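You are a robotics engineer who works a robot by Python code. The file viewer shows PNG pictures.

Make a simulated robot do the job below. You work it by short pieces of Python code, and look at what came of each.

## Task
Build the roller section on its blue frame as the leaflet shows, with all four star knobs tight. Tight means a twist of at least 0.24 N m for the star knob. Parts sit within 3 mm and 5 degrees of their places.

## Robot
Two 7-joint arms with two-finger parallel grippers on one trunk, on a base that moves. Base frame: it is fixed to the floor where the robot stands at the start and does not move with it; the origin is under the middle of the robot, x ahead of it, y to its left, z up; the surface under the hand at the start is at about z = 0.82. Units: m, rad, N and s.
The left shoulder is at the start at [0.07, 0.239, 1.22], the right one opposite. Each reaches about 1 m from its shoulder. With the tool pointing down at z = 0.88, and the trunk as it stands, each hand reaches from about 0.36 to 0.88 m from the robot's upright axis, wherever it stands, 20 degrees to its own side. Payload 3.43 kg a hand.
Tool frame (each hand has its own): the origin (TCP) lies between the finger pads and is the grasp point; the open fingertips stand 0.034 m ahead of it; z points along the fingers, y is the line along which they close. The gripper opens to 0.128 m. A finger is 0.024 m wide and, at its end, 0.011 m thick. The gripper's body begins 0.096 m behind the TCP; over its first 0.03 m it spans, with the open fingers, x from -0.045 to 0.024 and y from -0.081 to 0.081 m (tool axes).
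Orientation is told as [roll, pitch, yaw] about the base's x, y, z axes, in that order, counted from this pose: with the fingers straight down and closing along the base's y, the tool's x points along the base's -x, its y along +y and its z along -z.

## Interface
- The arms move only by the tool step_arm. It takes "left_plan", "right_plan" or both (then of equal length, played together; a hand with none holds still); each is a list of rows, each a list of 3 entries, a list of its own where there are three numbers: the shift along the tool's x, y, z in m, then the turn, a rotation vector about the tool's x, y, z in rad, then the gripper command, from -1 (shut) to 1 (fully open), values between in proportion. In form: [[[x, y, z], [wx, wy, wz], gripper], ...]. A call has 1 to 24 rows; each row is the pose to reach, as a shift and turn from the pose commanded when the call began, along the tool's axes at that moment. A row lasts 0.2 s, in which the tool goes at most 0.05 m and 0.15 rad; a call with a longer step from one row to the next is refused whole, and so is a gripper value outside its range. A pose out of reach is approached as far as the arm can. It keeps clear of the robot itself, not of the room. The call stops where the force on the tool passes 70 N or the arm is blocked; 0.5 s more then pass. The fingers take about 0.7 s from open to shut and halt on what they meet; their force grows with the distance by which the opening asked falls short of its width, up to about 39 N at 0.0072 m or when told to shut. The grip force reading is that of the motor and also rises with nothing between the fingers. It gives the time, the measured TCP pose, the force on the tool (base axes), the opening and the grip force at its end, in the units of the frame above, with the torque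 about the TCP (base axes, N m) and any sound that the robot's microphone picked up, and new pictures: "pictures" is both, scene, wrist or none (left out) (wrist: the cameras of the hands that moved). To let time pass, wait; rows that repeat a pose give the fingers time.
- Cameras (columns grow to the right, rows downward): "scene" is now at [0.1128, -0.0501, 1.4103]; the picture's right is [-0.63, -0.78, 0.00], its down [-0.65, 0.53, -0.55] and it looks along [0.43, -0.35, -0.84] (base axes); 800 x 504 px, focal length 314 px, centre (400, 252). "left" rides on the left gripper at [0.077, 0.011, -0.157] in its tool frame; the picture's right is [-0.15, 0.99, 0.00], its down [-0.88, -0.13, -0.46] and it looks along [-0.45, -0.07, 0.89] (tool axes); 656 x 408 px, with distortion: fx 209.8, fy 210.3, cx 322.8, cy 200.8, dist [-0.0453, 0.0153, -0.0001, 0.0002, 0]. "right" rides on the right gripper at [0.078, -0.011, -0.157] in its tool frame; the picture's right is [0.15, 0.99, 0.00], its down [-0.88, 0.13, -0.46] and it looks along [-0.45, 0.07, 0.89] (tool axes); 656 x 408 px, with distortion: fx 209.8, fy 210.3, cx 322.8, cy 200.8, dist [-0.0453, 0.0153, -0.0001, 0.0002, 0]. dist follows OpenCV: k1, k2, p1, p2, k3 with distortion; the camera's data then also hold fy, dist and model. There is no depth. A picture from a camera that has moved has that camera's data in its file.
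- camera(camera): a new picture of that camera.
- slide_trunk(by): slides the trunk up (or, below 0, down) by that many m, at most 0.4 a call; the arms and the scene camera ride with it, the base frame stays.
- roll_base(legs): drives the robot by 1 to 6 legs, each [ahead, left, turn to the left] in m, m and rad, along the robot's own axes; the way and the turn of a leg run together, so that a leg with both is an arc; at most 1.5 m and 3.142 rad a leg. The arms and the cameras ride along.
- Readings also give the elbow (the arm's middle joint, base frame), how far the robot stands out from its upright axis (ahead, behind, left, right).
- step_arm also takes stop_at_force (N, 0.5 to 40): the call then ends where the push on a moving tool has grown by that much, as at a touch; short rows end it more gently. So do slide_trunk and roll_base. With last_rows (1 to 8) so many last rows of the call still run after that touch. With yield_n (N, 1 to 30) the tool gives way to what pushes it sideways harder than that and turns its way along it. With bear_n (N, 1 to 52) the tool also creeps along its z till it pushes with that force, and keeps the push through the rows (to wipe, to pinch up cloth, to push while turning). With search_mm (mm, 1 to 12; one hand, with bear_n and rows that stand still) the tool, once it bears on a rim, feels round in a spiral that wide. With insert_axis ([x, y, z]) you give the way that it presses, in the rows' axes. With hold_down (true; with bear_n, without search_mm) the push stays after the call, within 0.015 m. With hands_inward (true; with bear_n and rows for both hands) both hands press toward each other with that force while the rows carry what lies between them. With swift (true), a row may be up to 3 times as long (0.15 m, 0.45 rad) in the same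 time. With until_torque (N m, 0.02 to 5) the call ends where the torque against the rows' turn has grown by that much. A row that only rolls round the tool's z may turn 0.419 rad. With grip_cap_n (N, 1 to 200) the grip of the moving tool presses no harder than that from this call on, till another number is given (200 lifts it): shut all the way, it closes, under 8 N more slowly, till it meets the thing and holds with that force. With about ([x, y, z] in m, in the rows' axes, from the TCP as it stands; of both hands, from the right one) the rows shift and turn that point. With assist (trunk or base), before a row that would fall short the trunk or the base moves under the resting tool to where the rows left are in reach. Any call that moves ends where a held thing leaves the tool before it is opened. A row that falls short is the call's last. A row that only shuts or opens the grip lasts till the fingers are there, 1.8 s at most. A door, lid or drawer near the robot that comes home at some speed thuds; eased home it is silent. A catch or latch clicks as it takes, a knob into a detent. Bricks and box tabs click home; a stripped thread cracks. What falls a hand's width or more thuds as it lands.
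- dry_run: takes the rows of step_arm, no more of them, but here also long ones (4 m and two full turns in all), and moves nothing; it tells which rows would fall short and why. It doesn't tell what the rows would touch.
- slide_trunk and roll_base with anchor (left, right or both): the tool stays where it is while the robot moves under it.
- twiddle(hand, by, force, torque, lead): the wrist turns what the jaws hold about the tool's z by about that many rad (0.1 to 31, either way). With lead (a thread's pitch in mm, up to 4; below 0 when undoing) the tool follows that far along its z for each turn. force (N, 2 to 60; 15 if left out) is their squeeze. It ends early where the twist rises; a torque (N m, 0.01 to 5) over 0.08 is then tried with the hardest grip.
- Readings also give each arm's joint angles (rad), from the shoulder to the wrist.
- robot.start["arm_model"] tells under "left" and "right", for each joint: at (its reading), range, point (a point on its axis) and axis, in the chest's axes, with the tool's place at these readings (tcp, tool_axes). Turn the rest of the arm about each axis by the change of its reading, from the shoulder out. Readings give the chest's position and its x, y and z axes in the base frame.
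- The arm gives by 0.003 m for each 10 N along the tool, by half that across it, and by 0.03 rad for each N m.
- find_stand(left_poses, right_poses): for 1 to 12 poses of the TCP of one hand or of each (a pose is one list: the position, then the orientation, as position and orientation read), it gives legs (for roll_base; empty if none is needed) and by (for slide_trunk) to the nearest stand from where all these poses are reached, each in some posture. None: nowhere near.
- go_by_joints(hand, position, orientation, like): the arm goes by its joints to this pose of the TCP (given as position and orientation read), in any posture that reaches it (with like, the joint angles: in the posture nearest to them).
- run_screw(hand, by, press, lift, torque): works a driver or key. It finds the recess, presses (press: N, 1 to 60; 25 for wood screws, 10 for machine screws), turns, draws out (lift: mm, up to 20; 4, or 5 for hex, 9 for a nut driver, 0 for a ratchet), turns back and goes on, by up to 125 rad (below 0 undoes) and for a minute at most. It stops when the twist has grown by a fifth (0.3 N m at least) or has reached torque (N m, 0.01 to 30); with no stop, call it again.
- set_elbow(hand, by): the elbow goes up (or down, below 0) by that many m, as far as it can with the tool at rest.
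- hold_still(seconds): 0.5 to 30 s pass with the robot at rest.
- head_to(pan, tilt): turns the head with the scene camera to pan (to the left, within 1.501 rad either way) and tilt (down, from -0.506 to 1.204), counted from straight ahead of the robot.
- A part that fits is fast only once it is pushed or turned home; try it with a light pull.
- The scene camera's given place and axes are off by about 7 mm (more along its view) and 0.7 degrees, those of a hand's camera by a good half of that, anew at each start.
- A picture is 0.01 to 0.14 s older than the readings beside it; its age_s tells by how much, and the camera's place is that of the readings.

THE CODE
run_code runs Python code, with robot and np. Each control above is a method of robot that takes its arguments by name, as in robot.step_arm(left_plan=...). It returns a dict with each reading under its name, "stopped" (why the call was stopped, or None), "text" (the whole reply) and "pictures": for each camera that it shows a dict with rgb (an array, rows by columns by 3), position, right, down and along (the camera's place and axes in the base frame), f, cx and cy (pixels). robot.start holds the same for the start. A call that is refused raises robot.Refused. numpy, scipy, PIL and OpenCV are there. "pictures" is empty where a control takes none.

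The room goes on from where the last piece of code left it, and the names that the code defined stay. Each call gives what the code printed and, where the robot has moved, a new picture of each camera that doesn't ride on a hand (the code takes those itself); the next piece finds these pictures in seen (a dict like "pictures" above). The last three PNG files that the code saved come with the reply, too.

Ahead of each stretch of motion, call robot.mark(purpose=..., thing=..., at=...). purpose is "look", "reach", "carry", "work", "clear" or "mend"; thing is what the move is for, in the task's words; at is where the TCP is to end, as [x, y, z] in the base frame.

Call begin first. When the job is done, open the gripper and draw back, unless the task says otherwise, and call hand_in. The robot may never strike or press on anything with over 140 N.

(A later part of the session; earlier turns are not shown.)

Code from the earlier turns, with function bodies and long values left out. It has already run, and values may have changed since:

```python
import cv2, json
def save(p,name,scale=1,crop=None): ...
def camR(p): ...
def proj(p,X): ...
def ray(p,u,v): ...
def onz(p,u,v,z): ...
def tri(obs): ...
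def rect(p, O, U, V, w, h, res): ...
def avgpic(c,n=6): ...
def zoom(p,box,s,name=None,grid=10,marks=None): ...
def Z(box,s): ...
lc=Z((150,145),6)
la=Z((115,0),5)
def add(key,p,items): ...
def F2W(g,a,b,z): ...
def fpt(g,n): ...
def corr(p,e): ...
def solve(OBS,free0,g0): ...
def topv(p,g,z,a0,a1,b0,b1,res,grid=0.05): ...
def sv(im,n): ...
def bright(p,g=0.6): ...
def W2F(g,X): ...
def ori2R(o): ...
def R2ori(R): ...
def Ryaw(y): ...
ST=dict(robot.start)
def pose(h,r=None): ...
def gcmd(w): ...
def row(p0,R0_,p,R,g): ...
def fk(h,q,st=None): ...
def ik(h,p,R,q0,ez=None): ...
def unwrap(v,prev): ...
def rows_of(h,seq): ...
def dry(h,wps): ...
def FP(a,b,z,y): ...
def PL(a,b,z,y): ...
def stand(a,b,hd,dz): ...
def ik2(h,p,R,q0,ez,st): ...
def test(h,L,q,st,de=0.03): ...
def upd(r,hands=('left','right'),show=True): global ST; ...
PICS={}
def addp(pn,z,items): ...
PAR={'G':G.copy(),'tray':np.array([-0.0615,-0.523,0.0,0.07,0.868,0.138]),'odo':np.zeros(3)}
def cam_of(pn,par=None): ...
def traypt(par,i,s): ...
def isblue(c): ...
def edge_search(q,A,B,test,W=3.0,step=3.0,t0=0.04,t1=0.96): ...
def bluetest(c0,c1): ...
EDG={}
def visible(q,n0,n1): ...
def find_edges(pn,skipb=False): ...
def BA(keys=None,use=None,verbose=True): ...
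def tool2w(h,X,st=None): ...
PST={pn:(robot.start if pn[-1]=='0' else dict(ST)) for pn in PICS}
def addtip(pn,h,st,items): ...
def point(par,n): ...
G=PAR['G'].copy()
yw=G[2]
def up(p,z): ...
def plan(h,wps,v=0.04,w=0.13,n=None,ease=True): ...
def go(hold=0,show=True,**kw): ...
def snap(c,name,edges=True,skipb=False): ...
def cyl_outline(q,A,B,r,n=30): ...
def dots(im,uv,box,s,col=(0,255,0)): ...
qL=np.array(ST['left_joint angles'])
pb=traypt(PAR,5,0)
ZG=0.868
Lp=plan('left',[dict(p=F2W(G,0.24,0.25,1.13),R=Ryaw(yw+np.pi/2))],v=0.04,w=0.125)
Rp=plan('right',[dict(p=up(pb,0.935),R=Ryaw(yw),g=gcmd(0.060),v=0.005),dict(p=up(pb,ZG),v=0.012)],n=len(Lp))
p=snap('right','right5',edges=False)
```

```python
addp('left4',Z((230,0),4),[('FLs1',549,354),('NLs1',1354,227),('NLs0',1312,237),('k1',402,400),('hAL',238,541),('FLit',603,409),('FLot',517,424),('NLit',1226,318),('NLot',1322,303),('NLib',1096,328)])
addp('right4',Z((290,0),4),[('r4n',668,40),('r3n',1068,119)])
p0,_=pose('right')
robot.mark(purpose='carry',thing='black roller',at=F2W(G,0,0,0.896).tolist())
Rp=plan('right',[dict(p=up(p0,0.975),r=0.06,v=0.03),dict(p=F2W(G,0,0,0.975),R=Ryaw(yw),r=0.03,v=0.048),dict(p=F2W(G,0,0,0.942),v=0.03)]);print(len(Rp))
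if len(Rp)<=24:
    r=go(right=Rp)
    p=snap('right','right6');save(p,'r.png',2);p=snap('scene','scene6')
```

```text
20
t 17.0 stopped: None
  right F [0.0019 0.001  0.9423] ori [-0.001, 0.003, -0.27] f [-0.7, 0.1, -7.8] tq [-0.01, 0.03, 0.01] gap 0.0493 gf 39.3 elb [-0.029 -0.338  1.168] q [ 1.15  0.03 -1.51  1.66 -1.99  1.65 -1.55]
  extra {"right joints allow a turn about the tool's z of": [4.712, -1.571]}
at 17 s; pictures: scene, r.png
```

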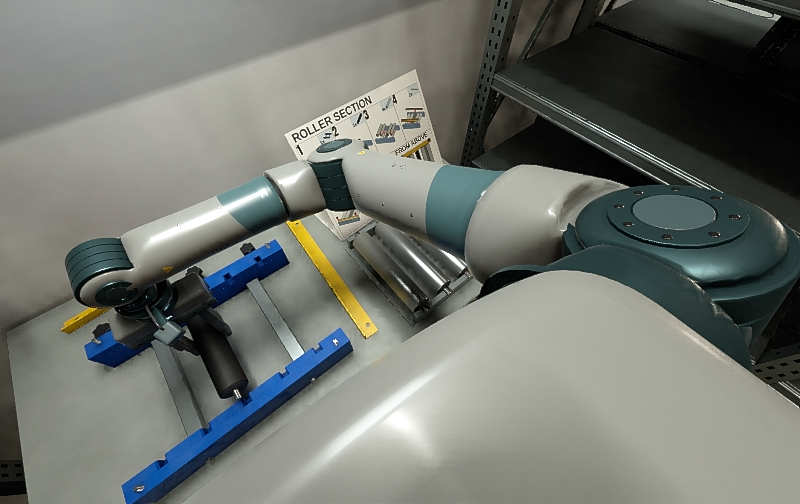

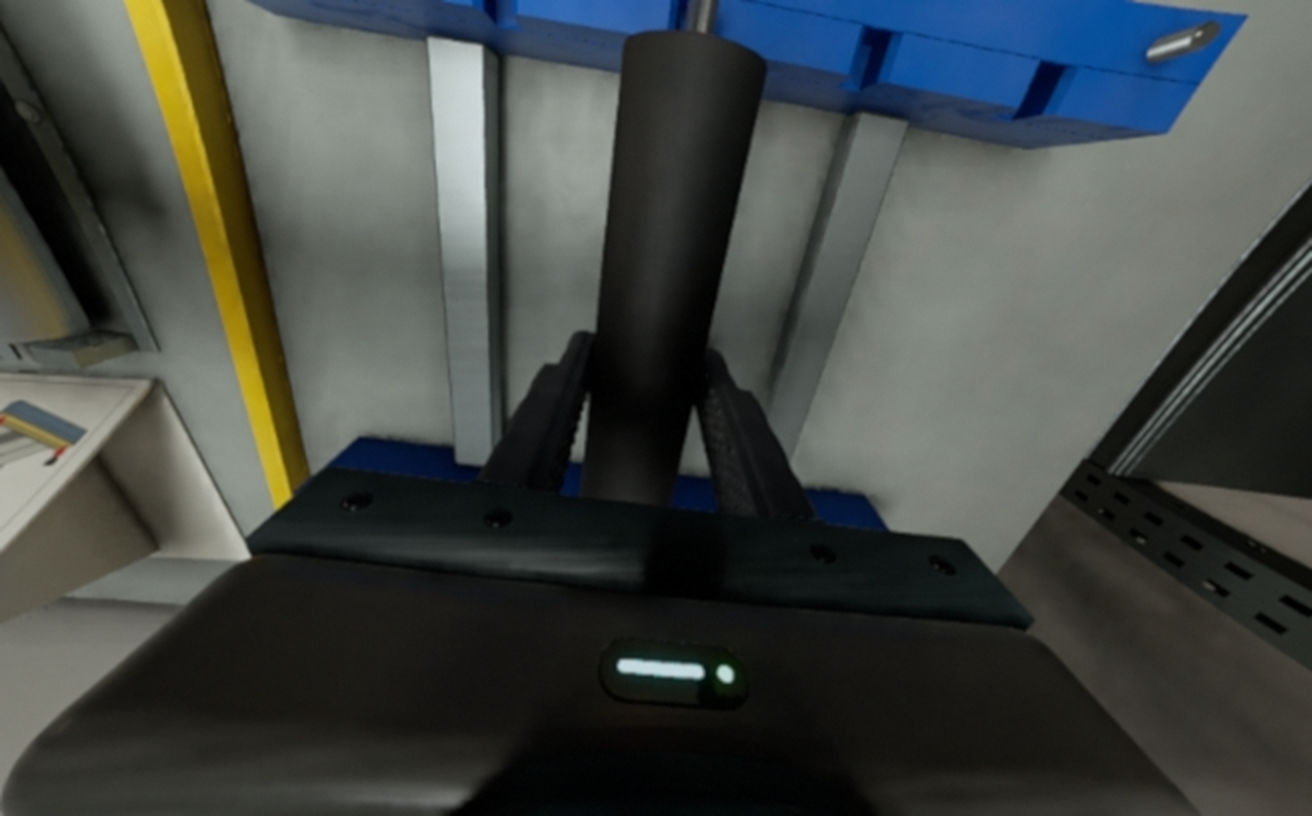

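```python
BA(verbose=False)
for pn in ['left4','right4','right6','scene6']: find_edges(pn)
sd=BA()
q=cam_of('right6');g=PAR['G']
sv(np.vstack([topv(bright(q,.7),g,g[3]+g[4],-0.18,-0.09,-0.12,0.23,0.00025,0.01),topv(bright(q,.7),g,0.9423-0.0165,-0.18,0.05,-0.12,0.23,0.00025,0.01)]),'a.png')
zoom(PICS['scene6'][1],(170,330,310,450),8,'b.png',grid=10)
```

```text
scene0 pts 25 0.28 edges 348 0.09 [ 0.1958 -0.1414  0.0775 -0.8292 -0.5155  0.2847]
scene1 pts 9 0.35 edges 385 0.13 [ 0.5781 -0.0365 -0.3021  0.1016 -0.4062 -0.5413]
left0 pts 21 0.45 edges 262 0.12 [-0.112  -0.2434  0.5317  0.3574 -0.0586  0.3119]
left1 pts 32 0.51 edges 218 0.13 [ 0.3758 -0.1926 -0.2959 -1.6822 -0.1375  0.4559]
right0 pts 18 0.31 edges 206 0.14 [ 0.5764 -0.0847  0.6622  0.4776  1.3219 -0.2565]
right1 pts 14 0.53 edges 227 0.23 [-1.7339  0.1333 -0.3629  0.272  -0.5222  0.234 ]
sceneT pts 7 0.28 edges 0  [-0.2086 -0.1125 -0.2753 -0.1534  0.7075 -0.3246]
leftT pts 4 0.16 edges 0  [ 0.1229  0.099   0.0749  0.0878 -0.1249  0.0559]
rightT pts 4 0.31 edges 0  [ 0.8474 -0.1808  0.2163 -0.128  -0.4079 -0.0822]
scene2 pts 0  edges 370 0.1 [-0.2307  0.2212  0.5283  0.3717 -0.1084  0.3041]
left2 pts 0  edges 218 0.14 [ 0.068   0.0286 -0.3508  0.1916 -0.3606 -0.3031]
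right2 pts 0  edges 223 0.25 [-0.3388 -0.2129 -0.5815 -1.0722 -0.6167  0.067 ]
right3 pts 7 0.74 edges 86 0.14 [ 0.0734 -0.0864  0.2543 -0.0701  0.3874  0.1222]
right4 pts 2 0.24 edges 31 0.61 [ 0.5577  0.1456  0.3124 -0.5494  0.4419 -1.8552]
left4 pts 10 0.41 edges 83 0.12 [-0.4498  0.3441  0.1317  0.393   0.6821 -0.4713]
right5 pts 0  edges 0  [-0. -0.  0.  0. -0. -0.]
right6 pts 0  edges 68 0.11 [-1.7496  0.3319 -0.8245  1.0933 -0.2885  1.2231]
scene6 pts 0  edges 300 0.12 [-0.148   0.1128  0.0555  0.3491  0.3546  0.2724]
G [ 0.4747 -0.1377 -0.2633  0.8227  0.0708  0.2097  0.1283  0.1637  0.1521  0.1851  0.0144] +- [0.6 0.5 1.1 1.3 0.2 0.3 0.2 0.2 0.3 0.4 0.5]
tray [-0.0586 -0.5239  0.0035  0.0721  0.8534  0.1409] +- [0.8 0.9 1.8 0.2 1.4 0.4]
odo [ 0.0004  0.002  -0.0008] +- [0.6 0.7 0.8]
Escene [ 0.0037  0.0109 -0.0028 -0.0009 -0.0026  0.0037] +- [0.9 0.9 1.  1.1 1.1 1.1]
Eleft [ 0.0088  0.0011  0.0095  0.0103 -0.0062  0.0027] +- [0.5 0.8 1.1 1.6 1.1 1.2]
Eright [ 0.0012  0.0011 -0.0031  0.0011 -0.0047 -0.001 ] +- [1.  0.8 1.2 1.3 1.1 1.1]
k2 [ 0.2348 -0.0016  0.854 ] +- [2.5 1.2 3.4]
hBf [ 0.2347 -0.2768  0.8277] +- [1.7 1.5 2.5]
hBn [-0.1319 -0.2606  0.8229] +- [0.7 0.8 1.5]
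k1 [0.2129 0.2049 0.8523] +- [1.2 1.  2.6]
k3 [ 0.2202 -0.1329  0.8551] +- [3.5 1.9 4.7]
k4 [ 0.0053 -0.7537  0.8563] +- [1.1 3.6 3.2]
hAR [ 0.3412 -0.1072  0.8257] +- [3.8 2.4 5.5]
hAL [0.3065 0.2608 0.8223] +- [1.9 1.3 3.2]
fing [0.0001 0.0117 0.034  0.0011] +- [0.5 0.2 0.7 0.3]
at 17 s; pictures: a.png, b.png
```

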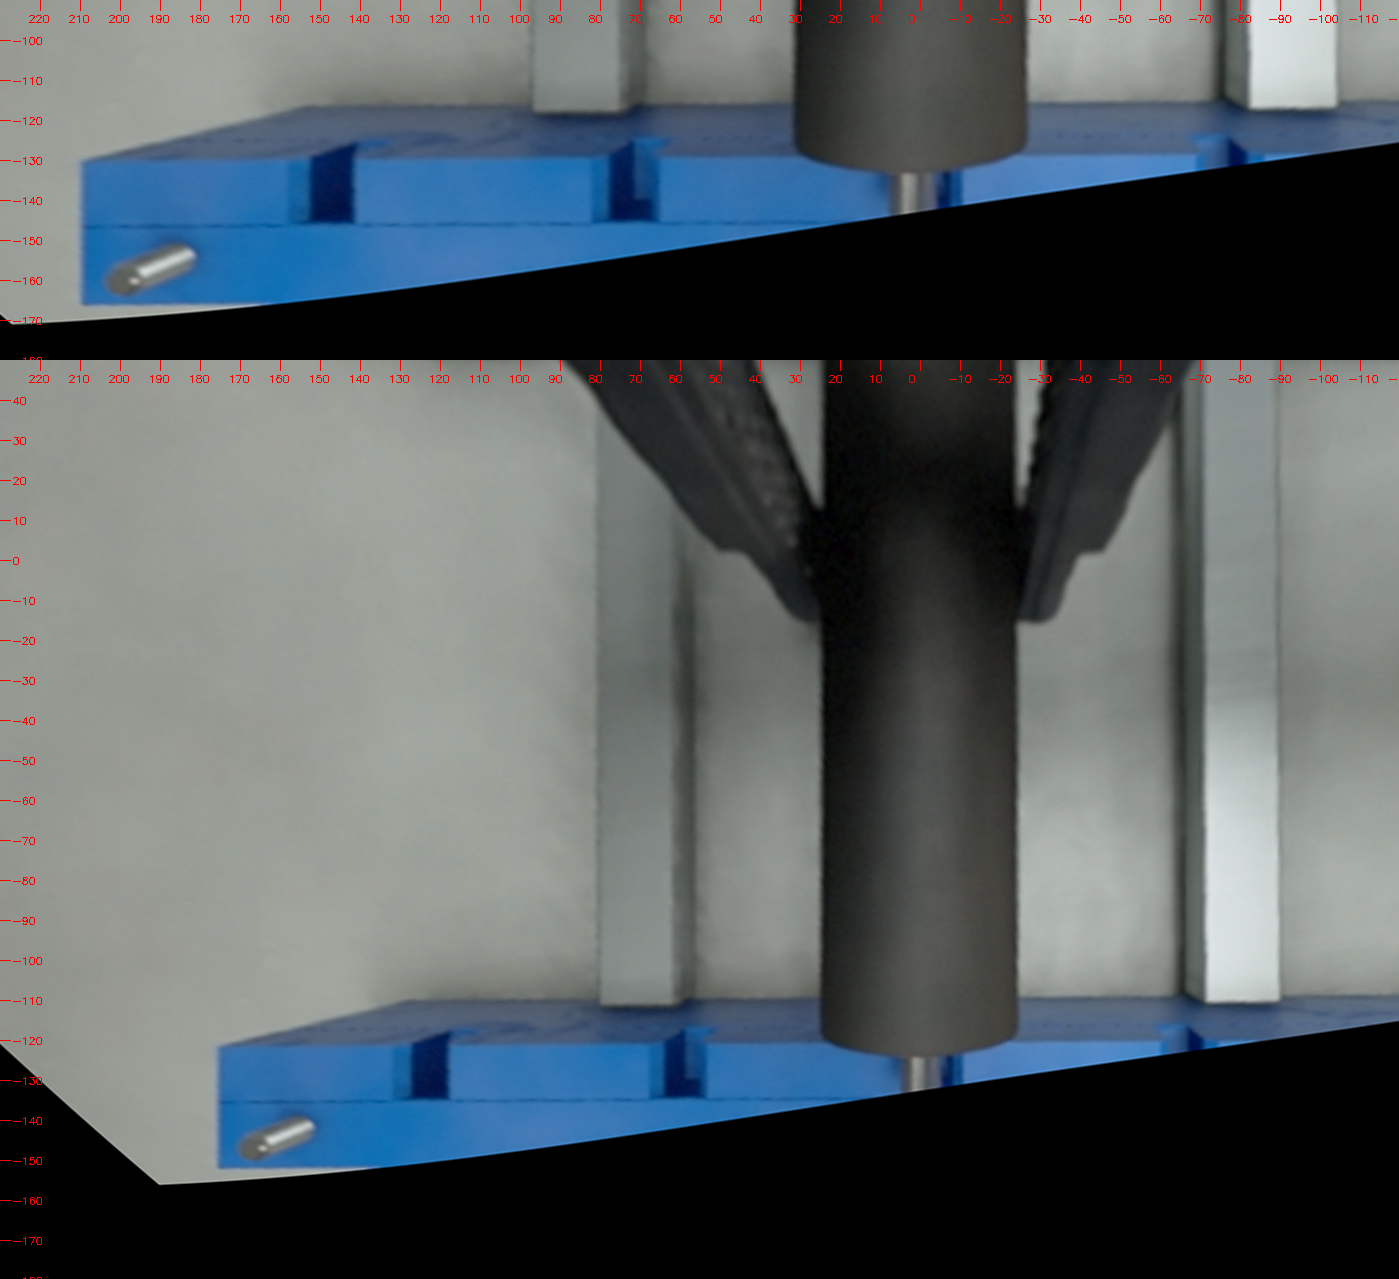

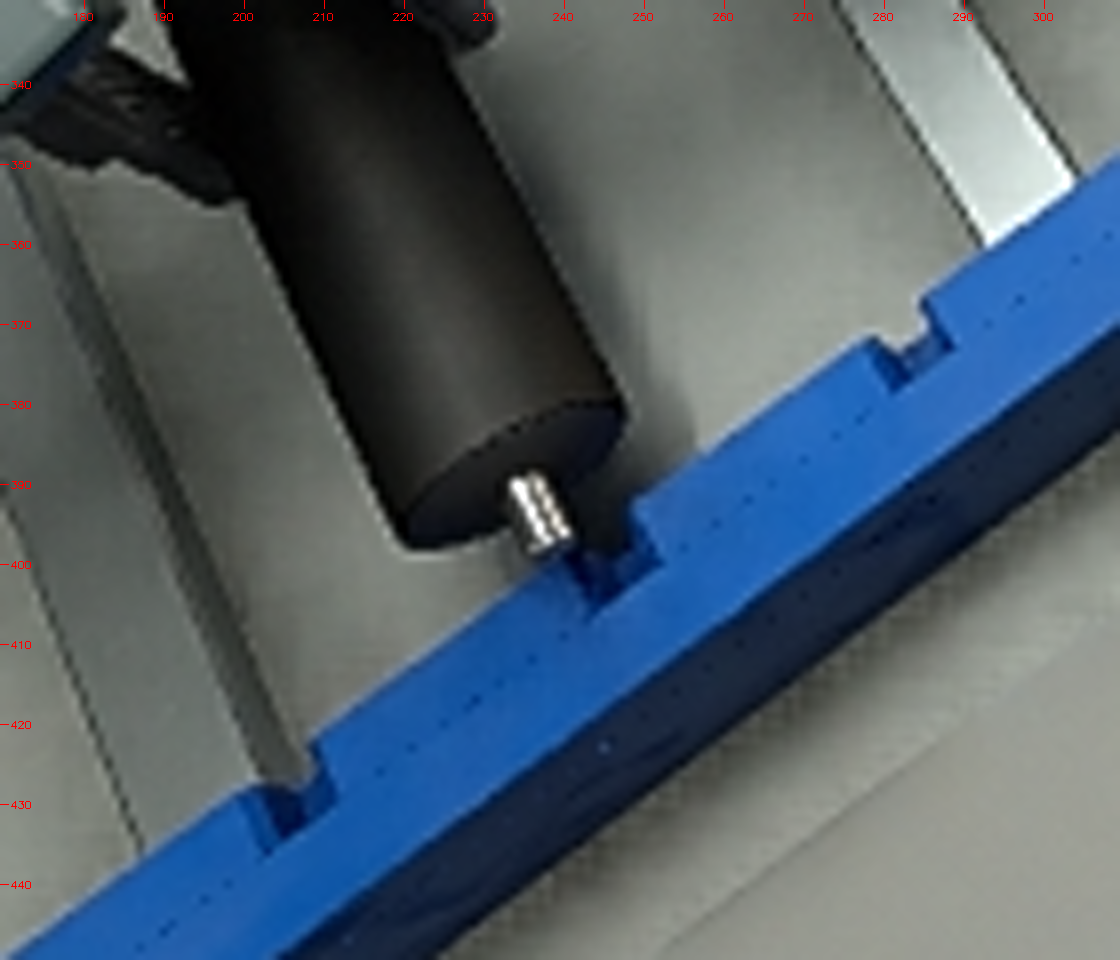

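```python
zoom(bright(PICS['right6'][1],.7),(400,0,640,85),6,'a.png',grid=10)
zoom(bright(PICS['right6'][1],.7),(150,0,400,85),6,'b.png',grid=10)
```

```text
at 17 s; pictures: a.png, b.png
```

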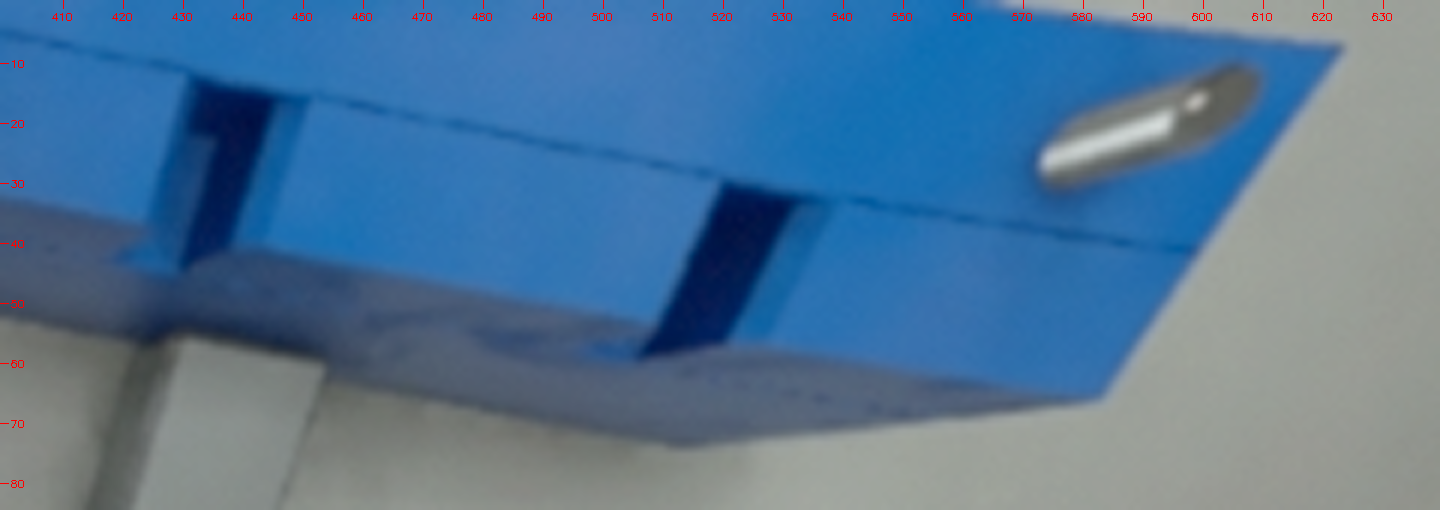

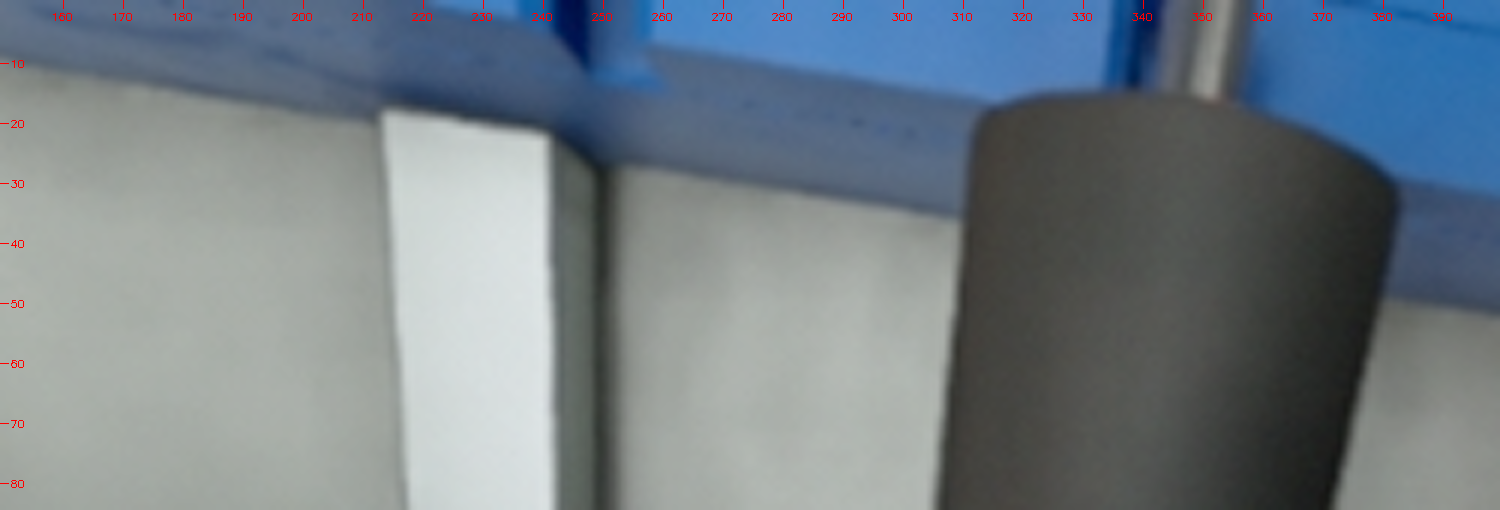

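```python
PAR['slot']=np.array([0.075,0.0082,0.144]);PAR['bar']=np.array([0.105,0.0125,0.025])
_point2=point
def point(par,n):
    g=par['G']
    if n[0]=='S':  # S N/F k l/r e/m
        _,A,k,lr,em=n.split(',');s=par['slot']
        return F2W(g,(1 if A=='F' else -1)*(s[2] if em=='e' else g[6]),int(k)*s[0]+(s[1] if lr=='l' else -s[1]),g[3]+g[4])
    if n[0]=='X':  # X L/R l/r F/N
        b=par['bar'];return F2W(g,g[6]*(1 if n[3]=='F' else -1),b[0]*(1 if n[1]=='L' else -1)+b[1]*(1 if n[2]=='l' else -1),g[3]+b[2])
    return _point2(par,n)
addp('right6',Z((400,0),6),[('S,N,1,r,e',190,73),('S,N,1,l,e',311,95),('S,N,2,r,e',722,178),('S,N,2,l,e',835,202),('S,N,2,l,m',768,345),('NLot',1345,46),('NLit',1104,399),('NLib',685,446),('NLs0',1070,153),('NLs1',1222,103),('XLrN',176,335),('XLlN',326,364)])
addp('right6',Z((150,0),6),[('XRrN',381,109),('XRlN',551,131)])
addp('left0',la,[('S,N,-2,r,e',286,62),('S,N,-2,l,e',335,67),('S,N,-1,r,e',513,95),('S,N,-1,l,e',562,100),('S,N,0,r,e',738,126),('S,N,0,l,e',787,131),('S,N,1,r,e',960,158),('S,N,1,l,e',1006,164),('S,N,2,r,e',1175,190),('S,N,2,l,e',1221,196),('XRrN',470,179),('XRlN',542,188),('XLrN',1040,257),('XLlN',1108,265)])
addp('left0',lc,[('XRrF',424,108),('XRlF',492,114),('XLrF',965,169),('XLlF',1032,173)])
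addp('left4',Z((230,0),4),[('S,F,2,l,e',557,277),('S,F,2,r,e',555,229),('S,N,2,r,e',1339,95),('S,N,2,l,e',1321,147)])
PSIG=np.array([.001]*3+[.003]*3)
BA(verbose=False)
def bartest(c0,c1): return (not isblue(c0)) and (not isblue(c1)) and np.linalg.norm(c0-c1)>55 and min(c0.min(),c1.min())>45
_fe=find_edges
def find_edges(pn,skipb=False,bars=True):
    _fe(pn,skipb);q=cam_of(pn)
    if bars:
        for n in['XLl','XLr','XRl','XRr']:
            e=edge_search(q,point(PAR,n+'N'),point(PAR,n+'F'),bartest,W=2.5)
            if len(e)>=4: EDG[pn].append((n+'N',n+'F',e))
for pn in ['right6','left0','left4','left1','scene0','scene6']: find_edges(pn)
EDG['right4']=[]
sd=BA()
q=cam_of('right6');g=PAR['G']
sv(np.vstack([topv(bright(q,.7),g,g[3]+g[4],-0.18,-0.09,-0.12,0.23,0.00025,0.01),topv(bright(q,.7),g,0.9423-0.0165,-0.18,0.05,-0.12,0.23,0.00025,0.01)]),'a.png')
```

```text
scene0 pts 25 0.28 edges 367 0.09 [ 0.1025 -0.2569  0.3511 -1.342  -0.7771  0.3731]
scene1 pts 9 0.29 edges 385 0.11 [ 0.6608  0.0297 -0.6417  0.2531 -0.5919 -0.4598]
left0 pts 39 0.46 edges 386 0.14 [ 0.0888 -0.359   0.7448  1.7041  0.4458  0.5157]
left1 pts 32 0.48 edges 307 0.15 [ 0.5554  0.3903 -0.3688 -2.5695  0.0394  0.5994]
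right0 pts 18 0.31 edges 206 0.12 [ 0.4946 -0.5367  0.6455  2.0068  1.7864  0.1136]
right1 pts 14 0.53 edges 227 0.21 [-2.1448  0.3059 -0.3837 -0.6372 -1.3706  0.7503]
sceneT pts 7 0.26 edges 0  [-0.1796 -0.0953 -0.6922 -0.6743  0.9761 -0.822 ]
leftT pts 4 0.15 edges 0  [ 0.1349  0.3146  0.1816  0.6294 -0.4313  0.587 ]
rightT pts 4 0.21 edges 0  [ 0.2667 -0.0399  0.831  -0.0193 -0.4963  0.0125]
scene2 pts 0  edges 370 0.1 [-0.2594  0.3109  0.7405  0.7903 -0.1138  0.5619]
left2 pts 0  edges 218 0.13 [-0.0235 -0.2104 -0.5251  0.8805 -0.5617 -0.4491]
right2 pts 0  edges 223 0.21 [-1.7386  0.5707 -0.658  -4.1505 -2.3804 -0.1793]
right3 pts 7 0.71 edges 86 0.15 [ 0.4806 -0.2698 -0.0027 -0.732   0.2367  0.0687]
right4 pts 2 0.07 edges 0  [ 0.6888  0.2932 -0.4002 -0.0363 -1.604  -0.8393]
left4 pts 14 0.42 edges 120 0.12 [-0.5927 -0.0913  0.1335  0.0697 -0.2891 -0.8787]
right5 pts 0  edges 0  [-0.  0. -0. -0.  0.  0.]
right6 pts 14 0.7 edges 191 0.12 [ 0.1534 -0.2821  0.0584  4.349   5.7848 -0.339 ]
scene6 pts 0  edges 321 0.11 [-0.1681  0.1407  0.1715  0.7132  0.2083  0.6389]
G [ 0.4745 -0.138  -0.264   0.8231  0.0704  0.2094  0.1281  0.1635  0.152   0.1848  0.0147] +- [0.9 0.8 1.5 1.7 0.2 0.4 0.2 0.3 0.3 0.4 0.3]
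tray [-0.0592 -0.5233  0.0025  0.0719  0.8541  0.1406] +- [1.1 1.1 2.  0.2 1.7 0.4]
odo [-0.0001  0.0019 -0.0005] +- [1.  1.1 1.7]
Escene [ 0.0032  0.0115 -0.002  -0.0016 -0.0029  0.0028] +- [1.2 1.2 1.4 1.7 1.8 1.8]
Eleft [ 0.0089  0.0007  0.01    0.0101 -0.0054  0.0022] +- [0.8 1.1 1.4 2.4 1.9 1.9]
Eright [ 0.0022  0.0006 -0.0029  0.0017 -0.0035 -0.0023] +- [1.  1.  1.5 2.1 1.9 1.8]
k2 [ 0.2344 -0.002   0.8541] +- [2.6 1.4 3.5]
hBf [ 0.2341 -0.2768  0.8282] +- [1.8 1.6 2.7]
hBn [-0.1321 -0.2603  0.8232] +- [1.  1.  1.8]
k1 [0.2126 0.2043 0.8523] +- [1.5 1.3 2.8]
k3 [ 0.2194 -0.1331  0.8557] +- [3.5 2.  4.8]
k4 [ 0.0043 -0.7522  0.8572] +- [1.4 3.6 3.3]
hAR [ 0.3407 -0.1075  0.8257] +- [3.9 2.5 5.6]
hAL [0.3061 0.26   0.8222] +- [2.1 1.6 3.4]
fing [0.0001 0.0117 0.034  0.0009] +- [0.5 0.2 0.7 0.4]
slot [-0.4208  0.0456  0.1442] +- [0.2 0.2 0.3]
bar [-0.3882  0.0597  0.0203] +- [0.2 0.1 0.5]
at 17 s; pictures: a.png
```

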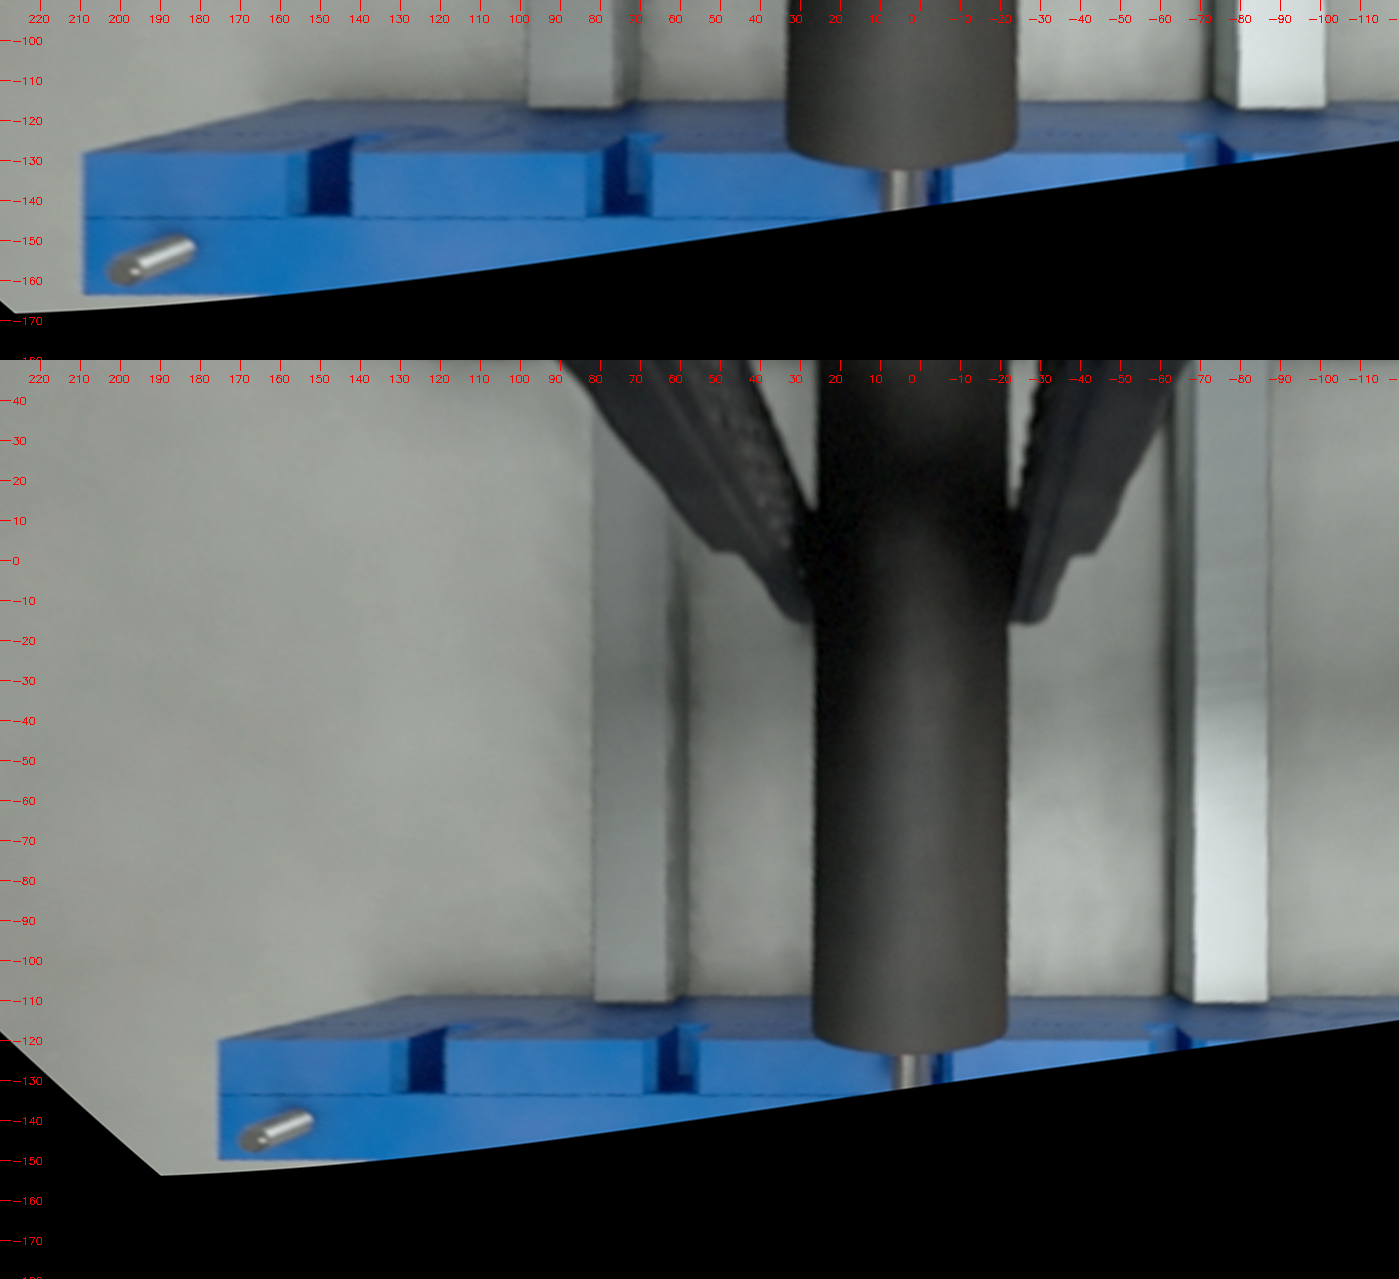

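```python
print(PAR['slot'],PAR['bar'])
G=PAR['G'].copy();yw=G[2]
def dF(a,b,z=0): return F2W(G,a,b,z)-F2W(G,0,0,0)
p0,Rn=pose('right');p1=p0+dF(-0.004,-0.002);R1=Ryaw(R2ori(Rn)[2]+0.004)
Rp=plan('right',[dict(p=up(p1,0.928),R=R1,v=0.005,r=0.004),dict(p=up(p1,0.894),v=0.005)],ease=False);print(len(Rp))
r=go(right=Rp,stop_at_force=7)
p=snap('right','right7',edges=False);save(p,'r.png',2);p=snap('scene','scene7',edges=False)
zoom(p,(170,330,310,450),8,'b.png',grid=10)
```

```text
[0.0749 0.0081 0.1442] [0.1101 0.0132 0.0203]
10
t 19.9 stopped: stopped in row 10 (right hand): the force on the tool changed by as much as was asked; the commanded pose now lies on the row's line, as far along as the tool got
  right F [-0.0012 -0.0013  0.8991] ori [-0.002, -0.001, -0.263] f [-1.2, 0.3, -5.1] tq [-0.01, -0.06, 0.0] gap 0.0493 gf 38.7 elb [-0.036 -0.339  1.148] q [ 1.1   0.03 -1.56  1.61 -2.04  1.58 -1.57]
  extra {"right joints allow a turn about the tool's z of": [4.887, -1.571], 'stopped in row 10 (right hand)': "the force on the tool changed by as much as was asked; the commanded pose now lies on the row's line, as far along as the tool got"}
at 20 s; pictures: scene, r.png, b.png
```

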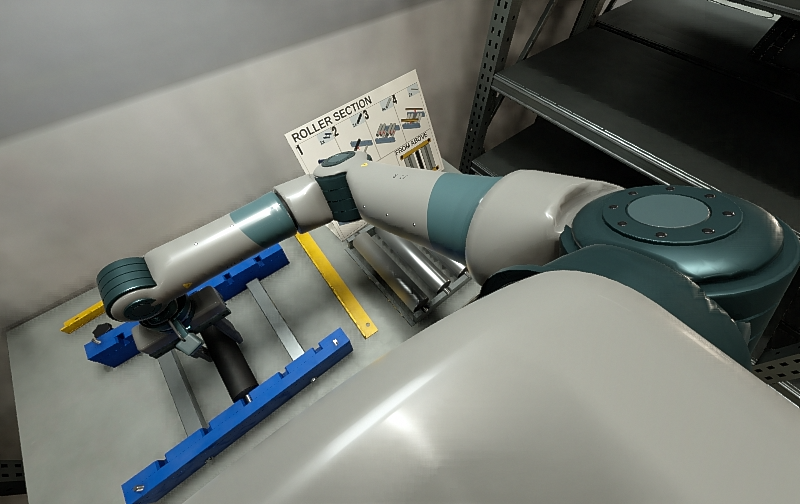

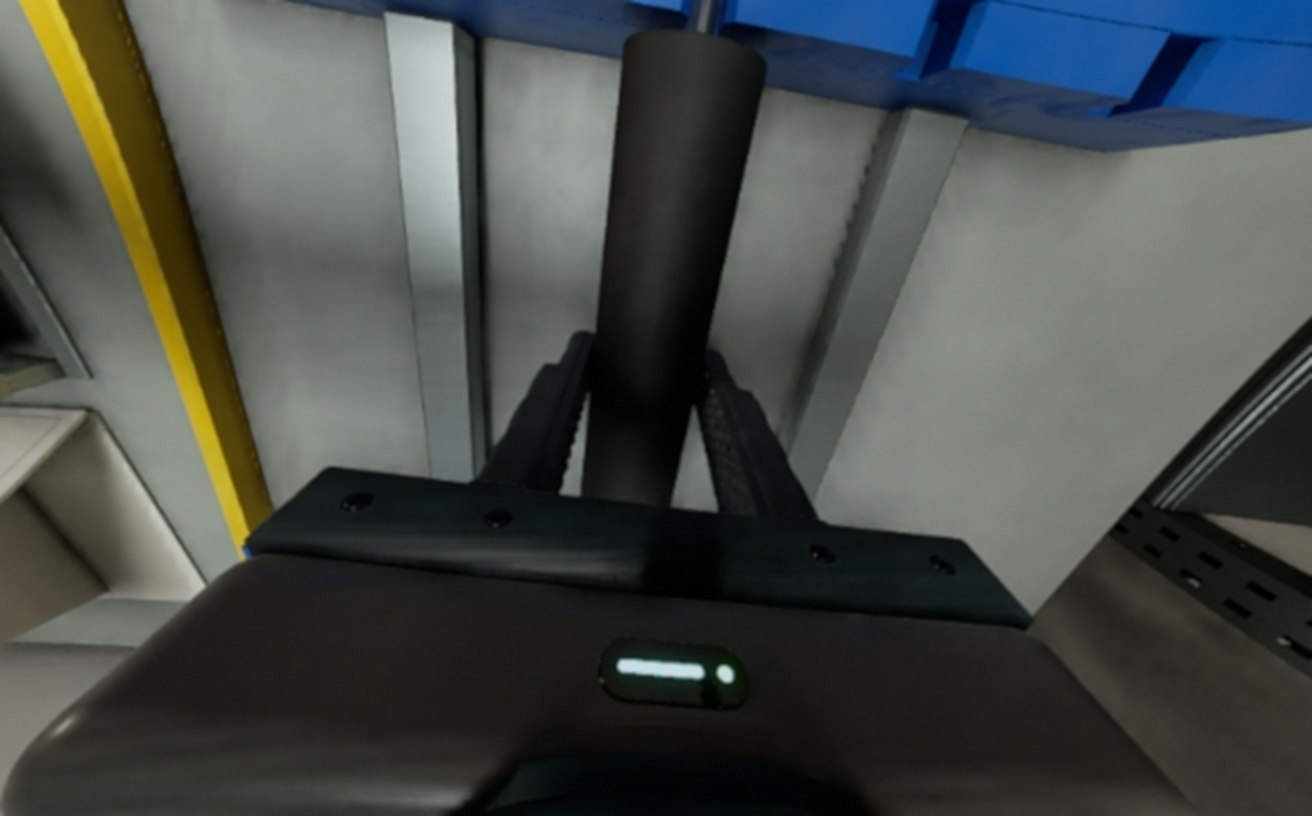

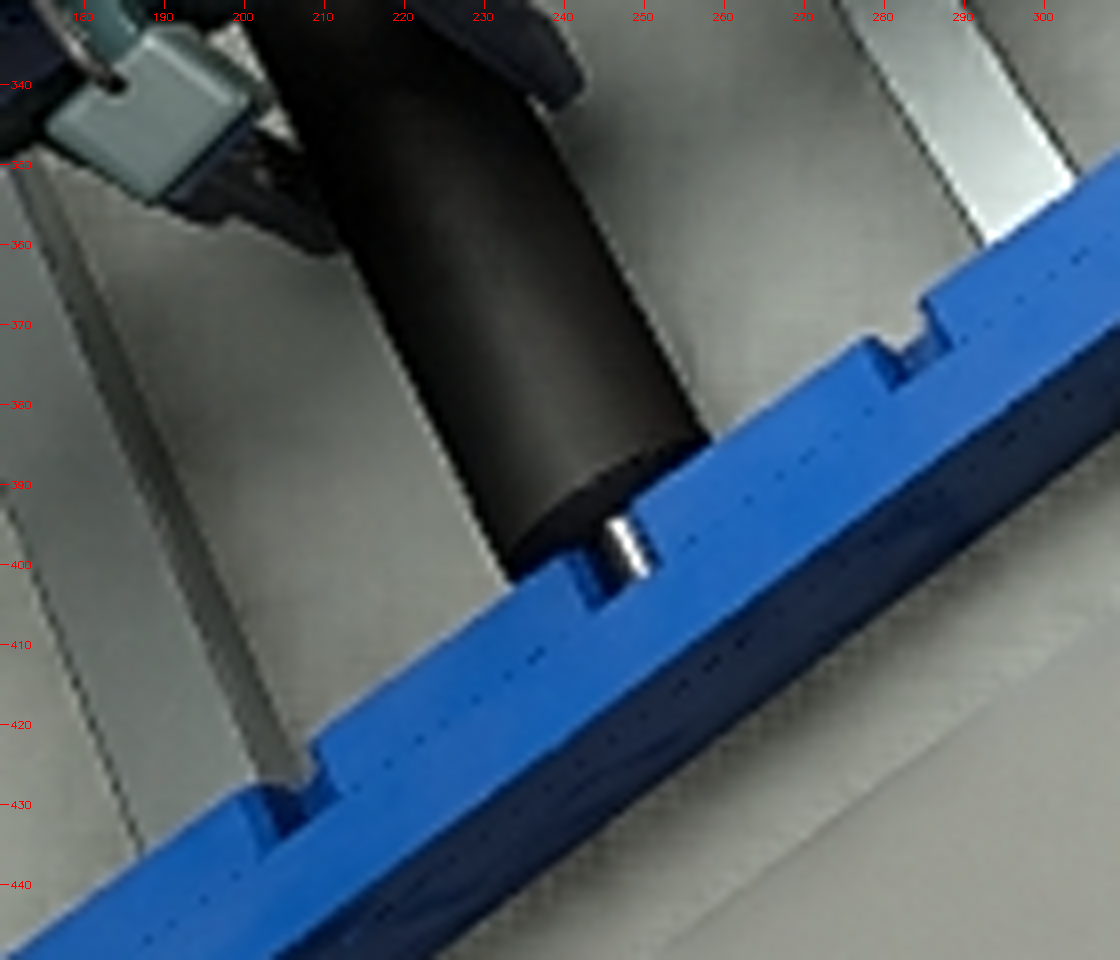

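```python
def tool_true(pn,h):
    c,p,_=PICS[pn];q0=corr(p,PAR['E'+c]);q1=cam_of(pn);pt,Rt=pose(h,PST[pn])
    D=camR(q1).T@camR(q0);return q1['position']+D@(pt-q0['position']),D@Rt
def local(pn,h=None,bars=True,skipb=False):
    PAR.setdefault('d'+pn,np.zeros(6))
    for it in range(2):
        find_edges(pn,skipb,bars);BA(keys=['d'+pn],use=[pn],verbose=(it==1))
    if h:
        p,R=tool_true(pn,h);print('tool in frame',W2F(PAR['G'],p),'ori',R2ori(R)-[0,0,PAR['G'][2]]);return p,R
local('right6','right');local('right7','right')
def release_and_reach(i):
    p0,_=pose('right');pb=traypt(PAR,i,0)
    robot.mark(purpose='clear',thing='roller',at=up(p0,0.96).tolist())
    go(right=[[[0,0,0],[0,0,0],gcmd(0.061)]],show=False)
    p0,_=pose('right')
    robot.mark(purpose='reach',thing='steel roller',at=up(pb,ZG).tolist())
    Rp=plan('right',[dict(p=up(p0,0.965),r=0.025,v=0.025),dict(p=up(pb,0.955),R=Ryaw(yw),r=0.04,v=0.048),dict(p=up(pb,0.905),v=0.025),dict(p=up(pb,ZG),v=0.014)]);print(len(Rp))
    go(right=Rp);print('err',W2F(G,ST['right_position'])-W2F(G,up(pb,ZG)))
release_and_reach(1)
p=snap('right','right8',edges=False);save(p,'r.png',2)
zoom(snap('scene','scene8',edges=False),(130,240,330,450),5,'b.png',grid=10)
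```

```text
right6 pts 14 0.7 edges 199 0.12 [-0.0165 -0.2669  0.1369  4.1477  5.3506 -0.5188]
tool in frame [0.0042 0.0005 0.9424] ori [-0.0049 -0.0018 -0.0089]
right7 pts 0  edges 145 0.17 [-0.2653  0.9679  0.0836  0.1715  1.6429  1.2233]
tool in frame [-0.0002 -0.0017  0.8995] ori [-0.004  -0.0015  0.0013]
17
t 25.6 stopped: None
  right F [-0.0619 -0.3886  0.8661] ori [0.005, -0.003, -0.263] f [-0.1, -1.0, 1.2] tq [-0.02, -0.01, -0.01] gap 0.0615 gf 0.0 elb [-0.194 -0.692  1.187] q [ 0.96  0.96 -1.55  2.16 -2.14  1.37 -1.89]
  extra {"right joints allow a turn about the tool's z of": [5.411, -1.222]}
err [ 0.0013  0.0001 -0.0019]
at 26 s; pictures: scene, r.png, b.png
```

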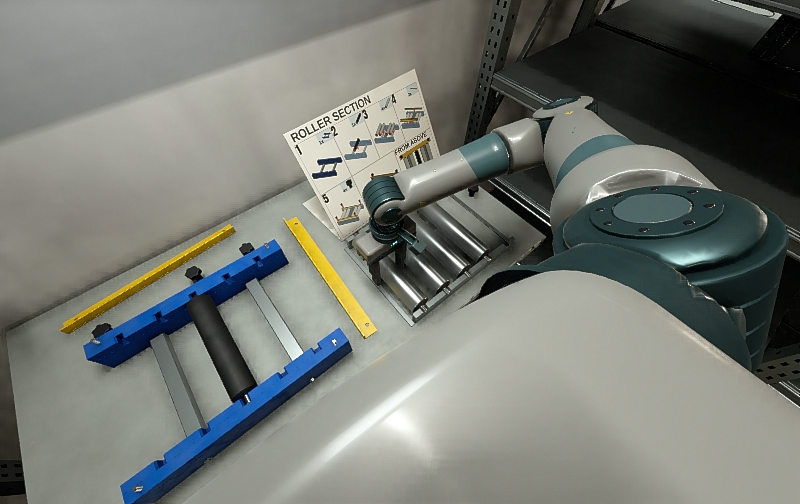

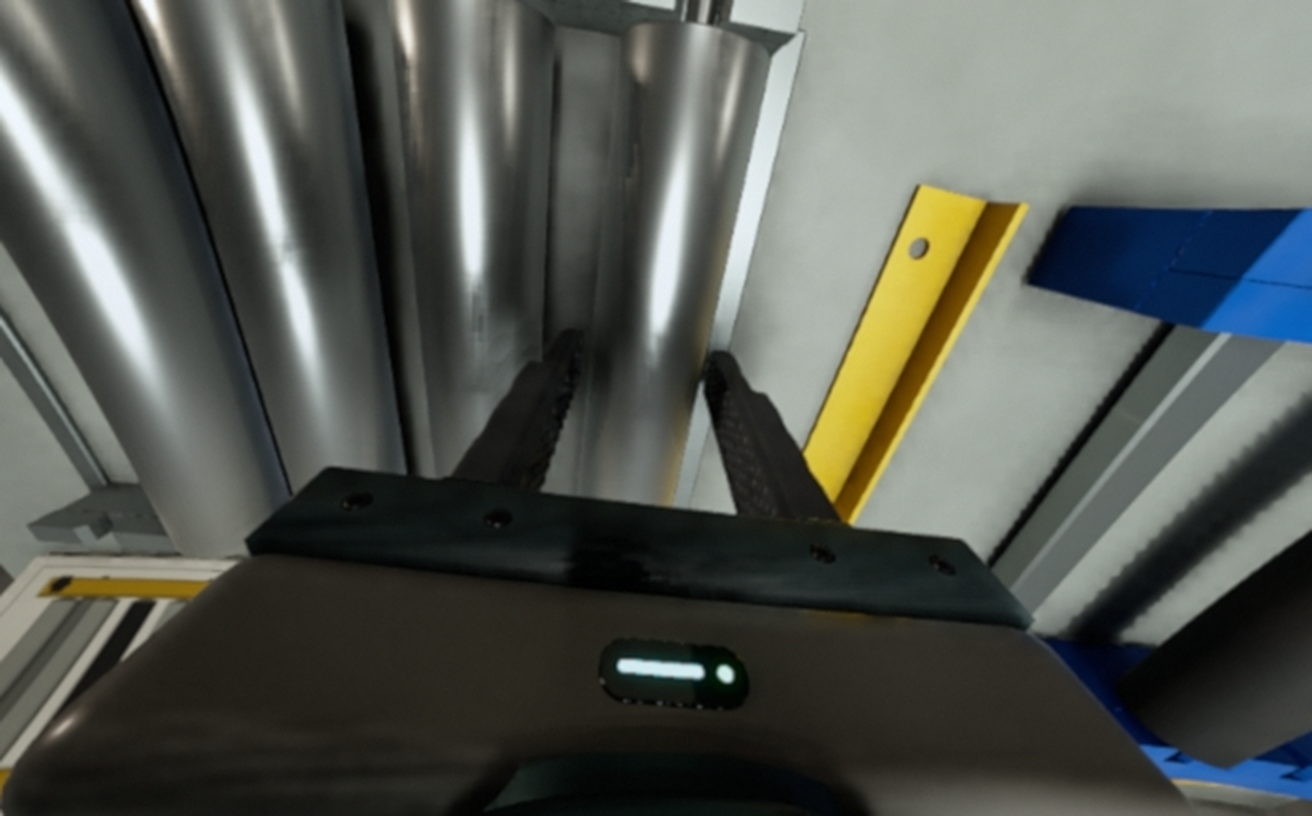

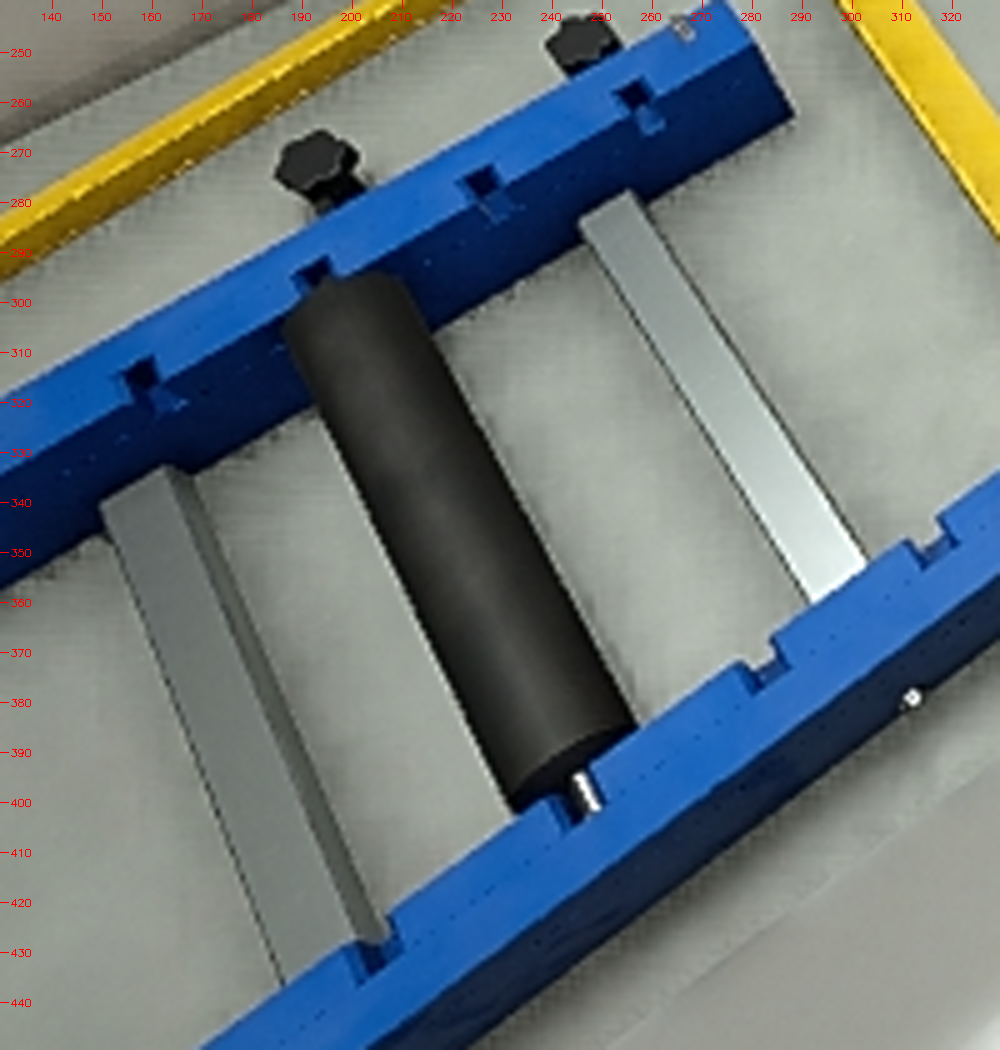

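```python
def toolview(pn,h,zt_,x0,x1,y0,y1,res):
    c,p,_=PICS[pn];q=corr(p,PAR['E'+c]);pt,Rt=pose(h,PST[pn])
    O=pt+Rt@np.array([x1,y0,zt_]);im=rect(bright(q,.7),O,Rt[:,1],-Rt[:,0],y1-y0,x1-x0,res).copy()
    for y in np.arange(np.ceil(y0/.01)*.01,y1,.01):
        X=int(round((y-y0)/res));cv2.line(im,(X,0),(X,10),(255,0,0),1);cv2.putText(im,'%d'%round(y*1000),(X-10,22),0,.35,(255,0,0),1)
    for x in np.arange(np.ceil(x0/.01)*.01,x1,.01):
        Y=int(round((x1-x)/res));cv2.line(im,(0,Y),(10,Y),(255,0,0),1);cv2.putText(im,'%d'%round(x*1000),(12,Y+4),0,.35,(255,0,0),1)
    return im
def grip_roller(name):
    go(right=[[[0,0,0],[0,0,0],-1.0]]);snap('right',name,edges=False)
    zc=ST['right_position'][2]-0.852
    sv(np.hstack([toolview('right5','right',0.017-0.025,0.09,0.14,-0.04,0.04,0.0001),toolview(name,'right',zc-0.025,0.09,0.14,-0.04,0.04,0.0001)]),'a.png')
    return zc
zc=grip_roller('right9');print(zc)
```

```text
t 26.5 stopped: None
  right F [-0.0617 -0.3888  0.8661] ori [0.005, -0.003, -0.263] f [2.5, 0.7, -0.2] tq [-0.02, -0.09, -0.01] gap 0.0496 gf 39.3 elb [-0.197 -0.694  1.188] q [ 0.96  0.96 -1.55  2.16 -2.14  1.37 -1.89]
  extra {'left_mean force': [0.09, 0.41, 0.02], 'right_mean force': [0.42, -0.22, -0.05], "right joints allow a turn about the tool's z of": [5.411, -1.222]}
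0.014100000000000001
at 27 s; pictures: scene, a.png
```

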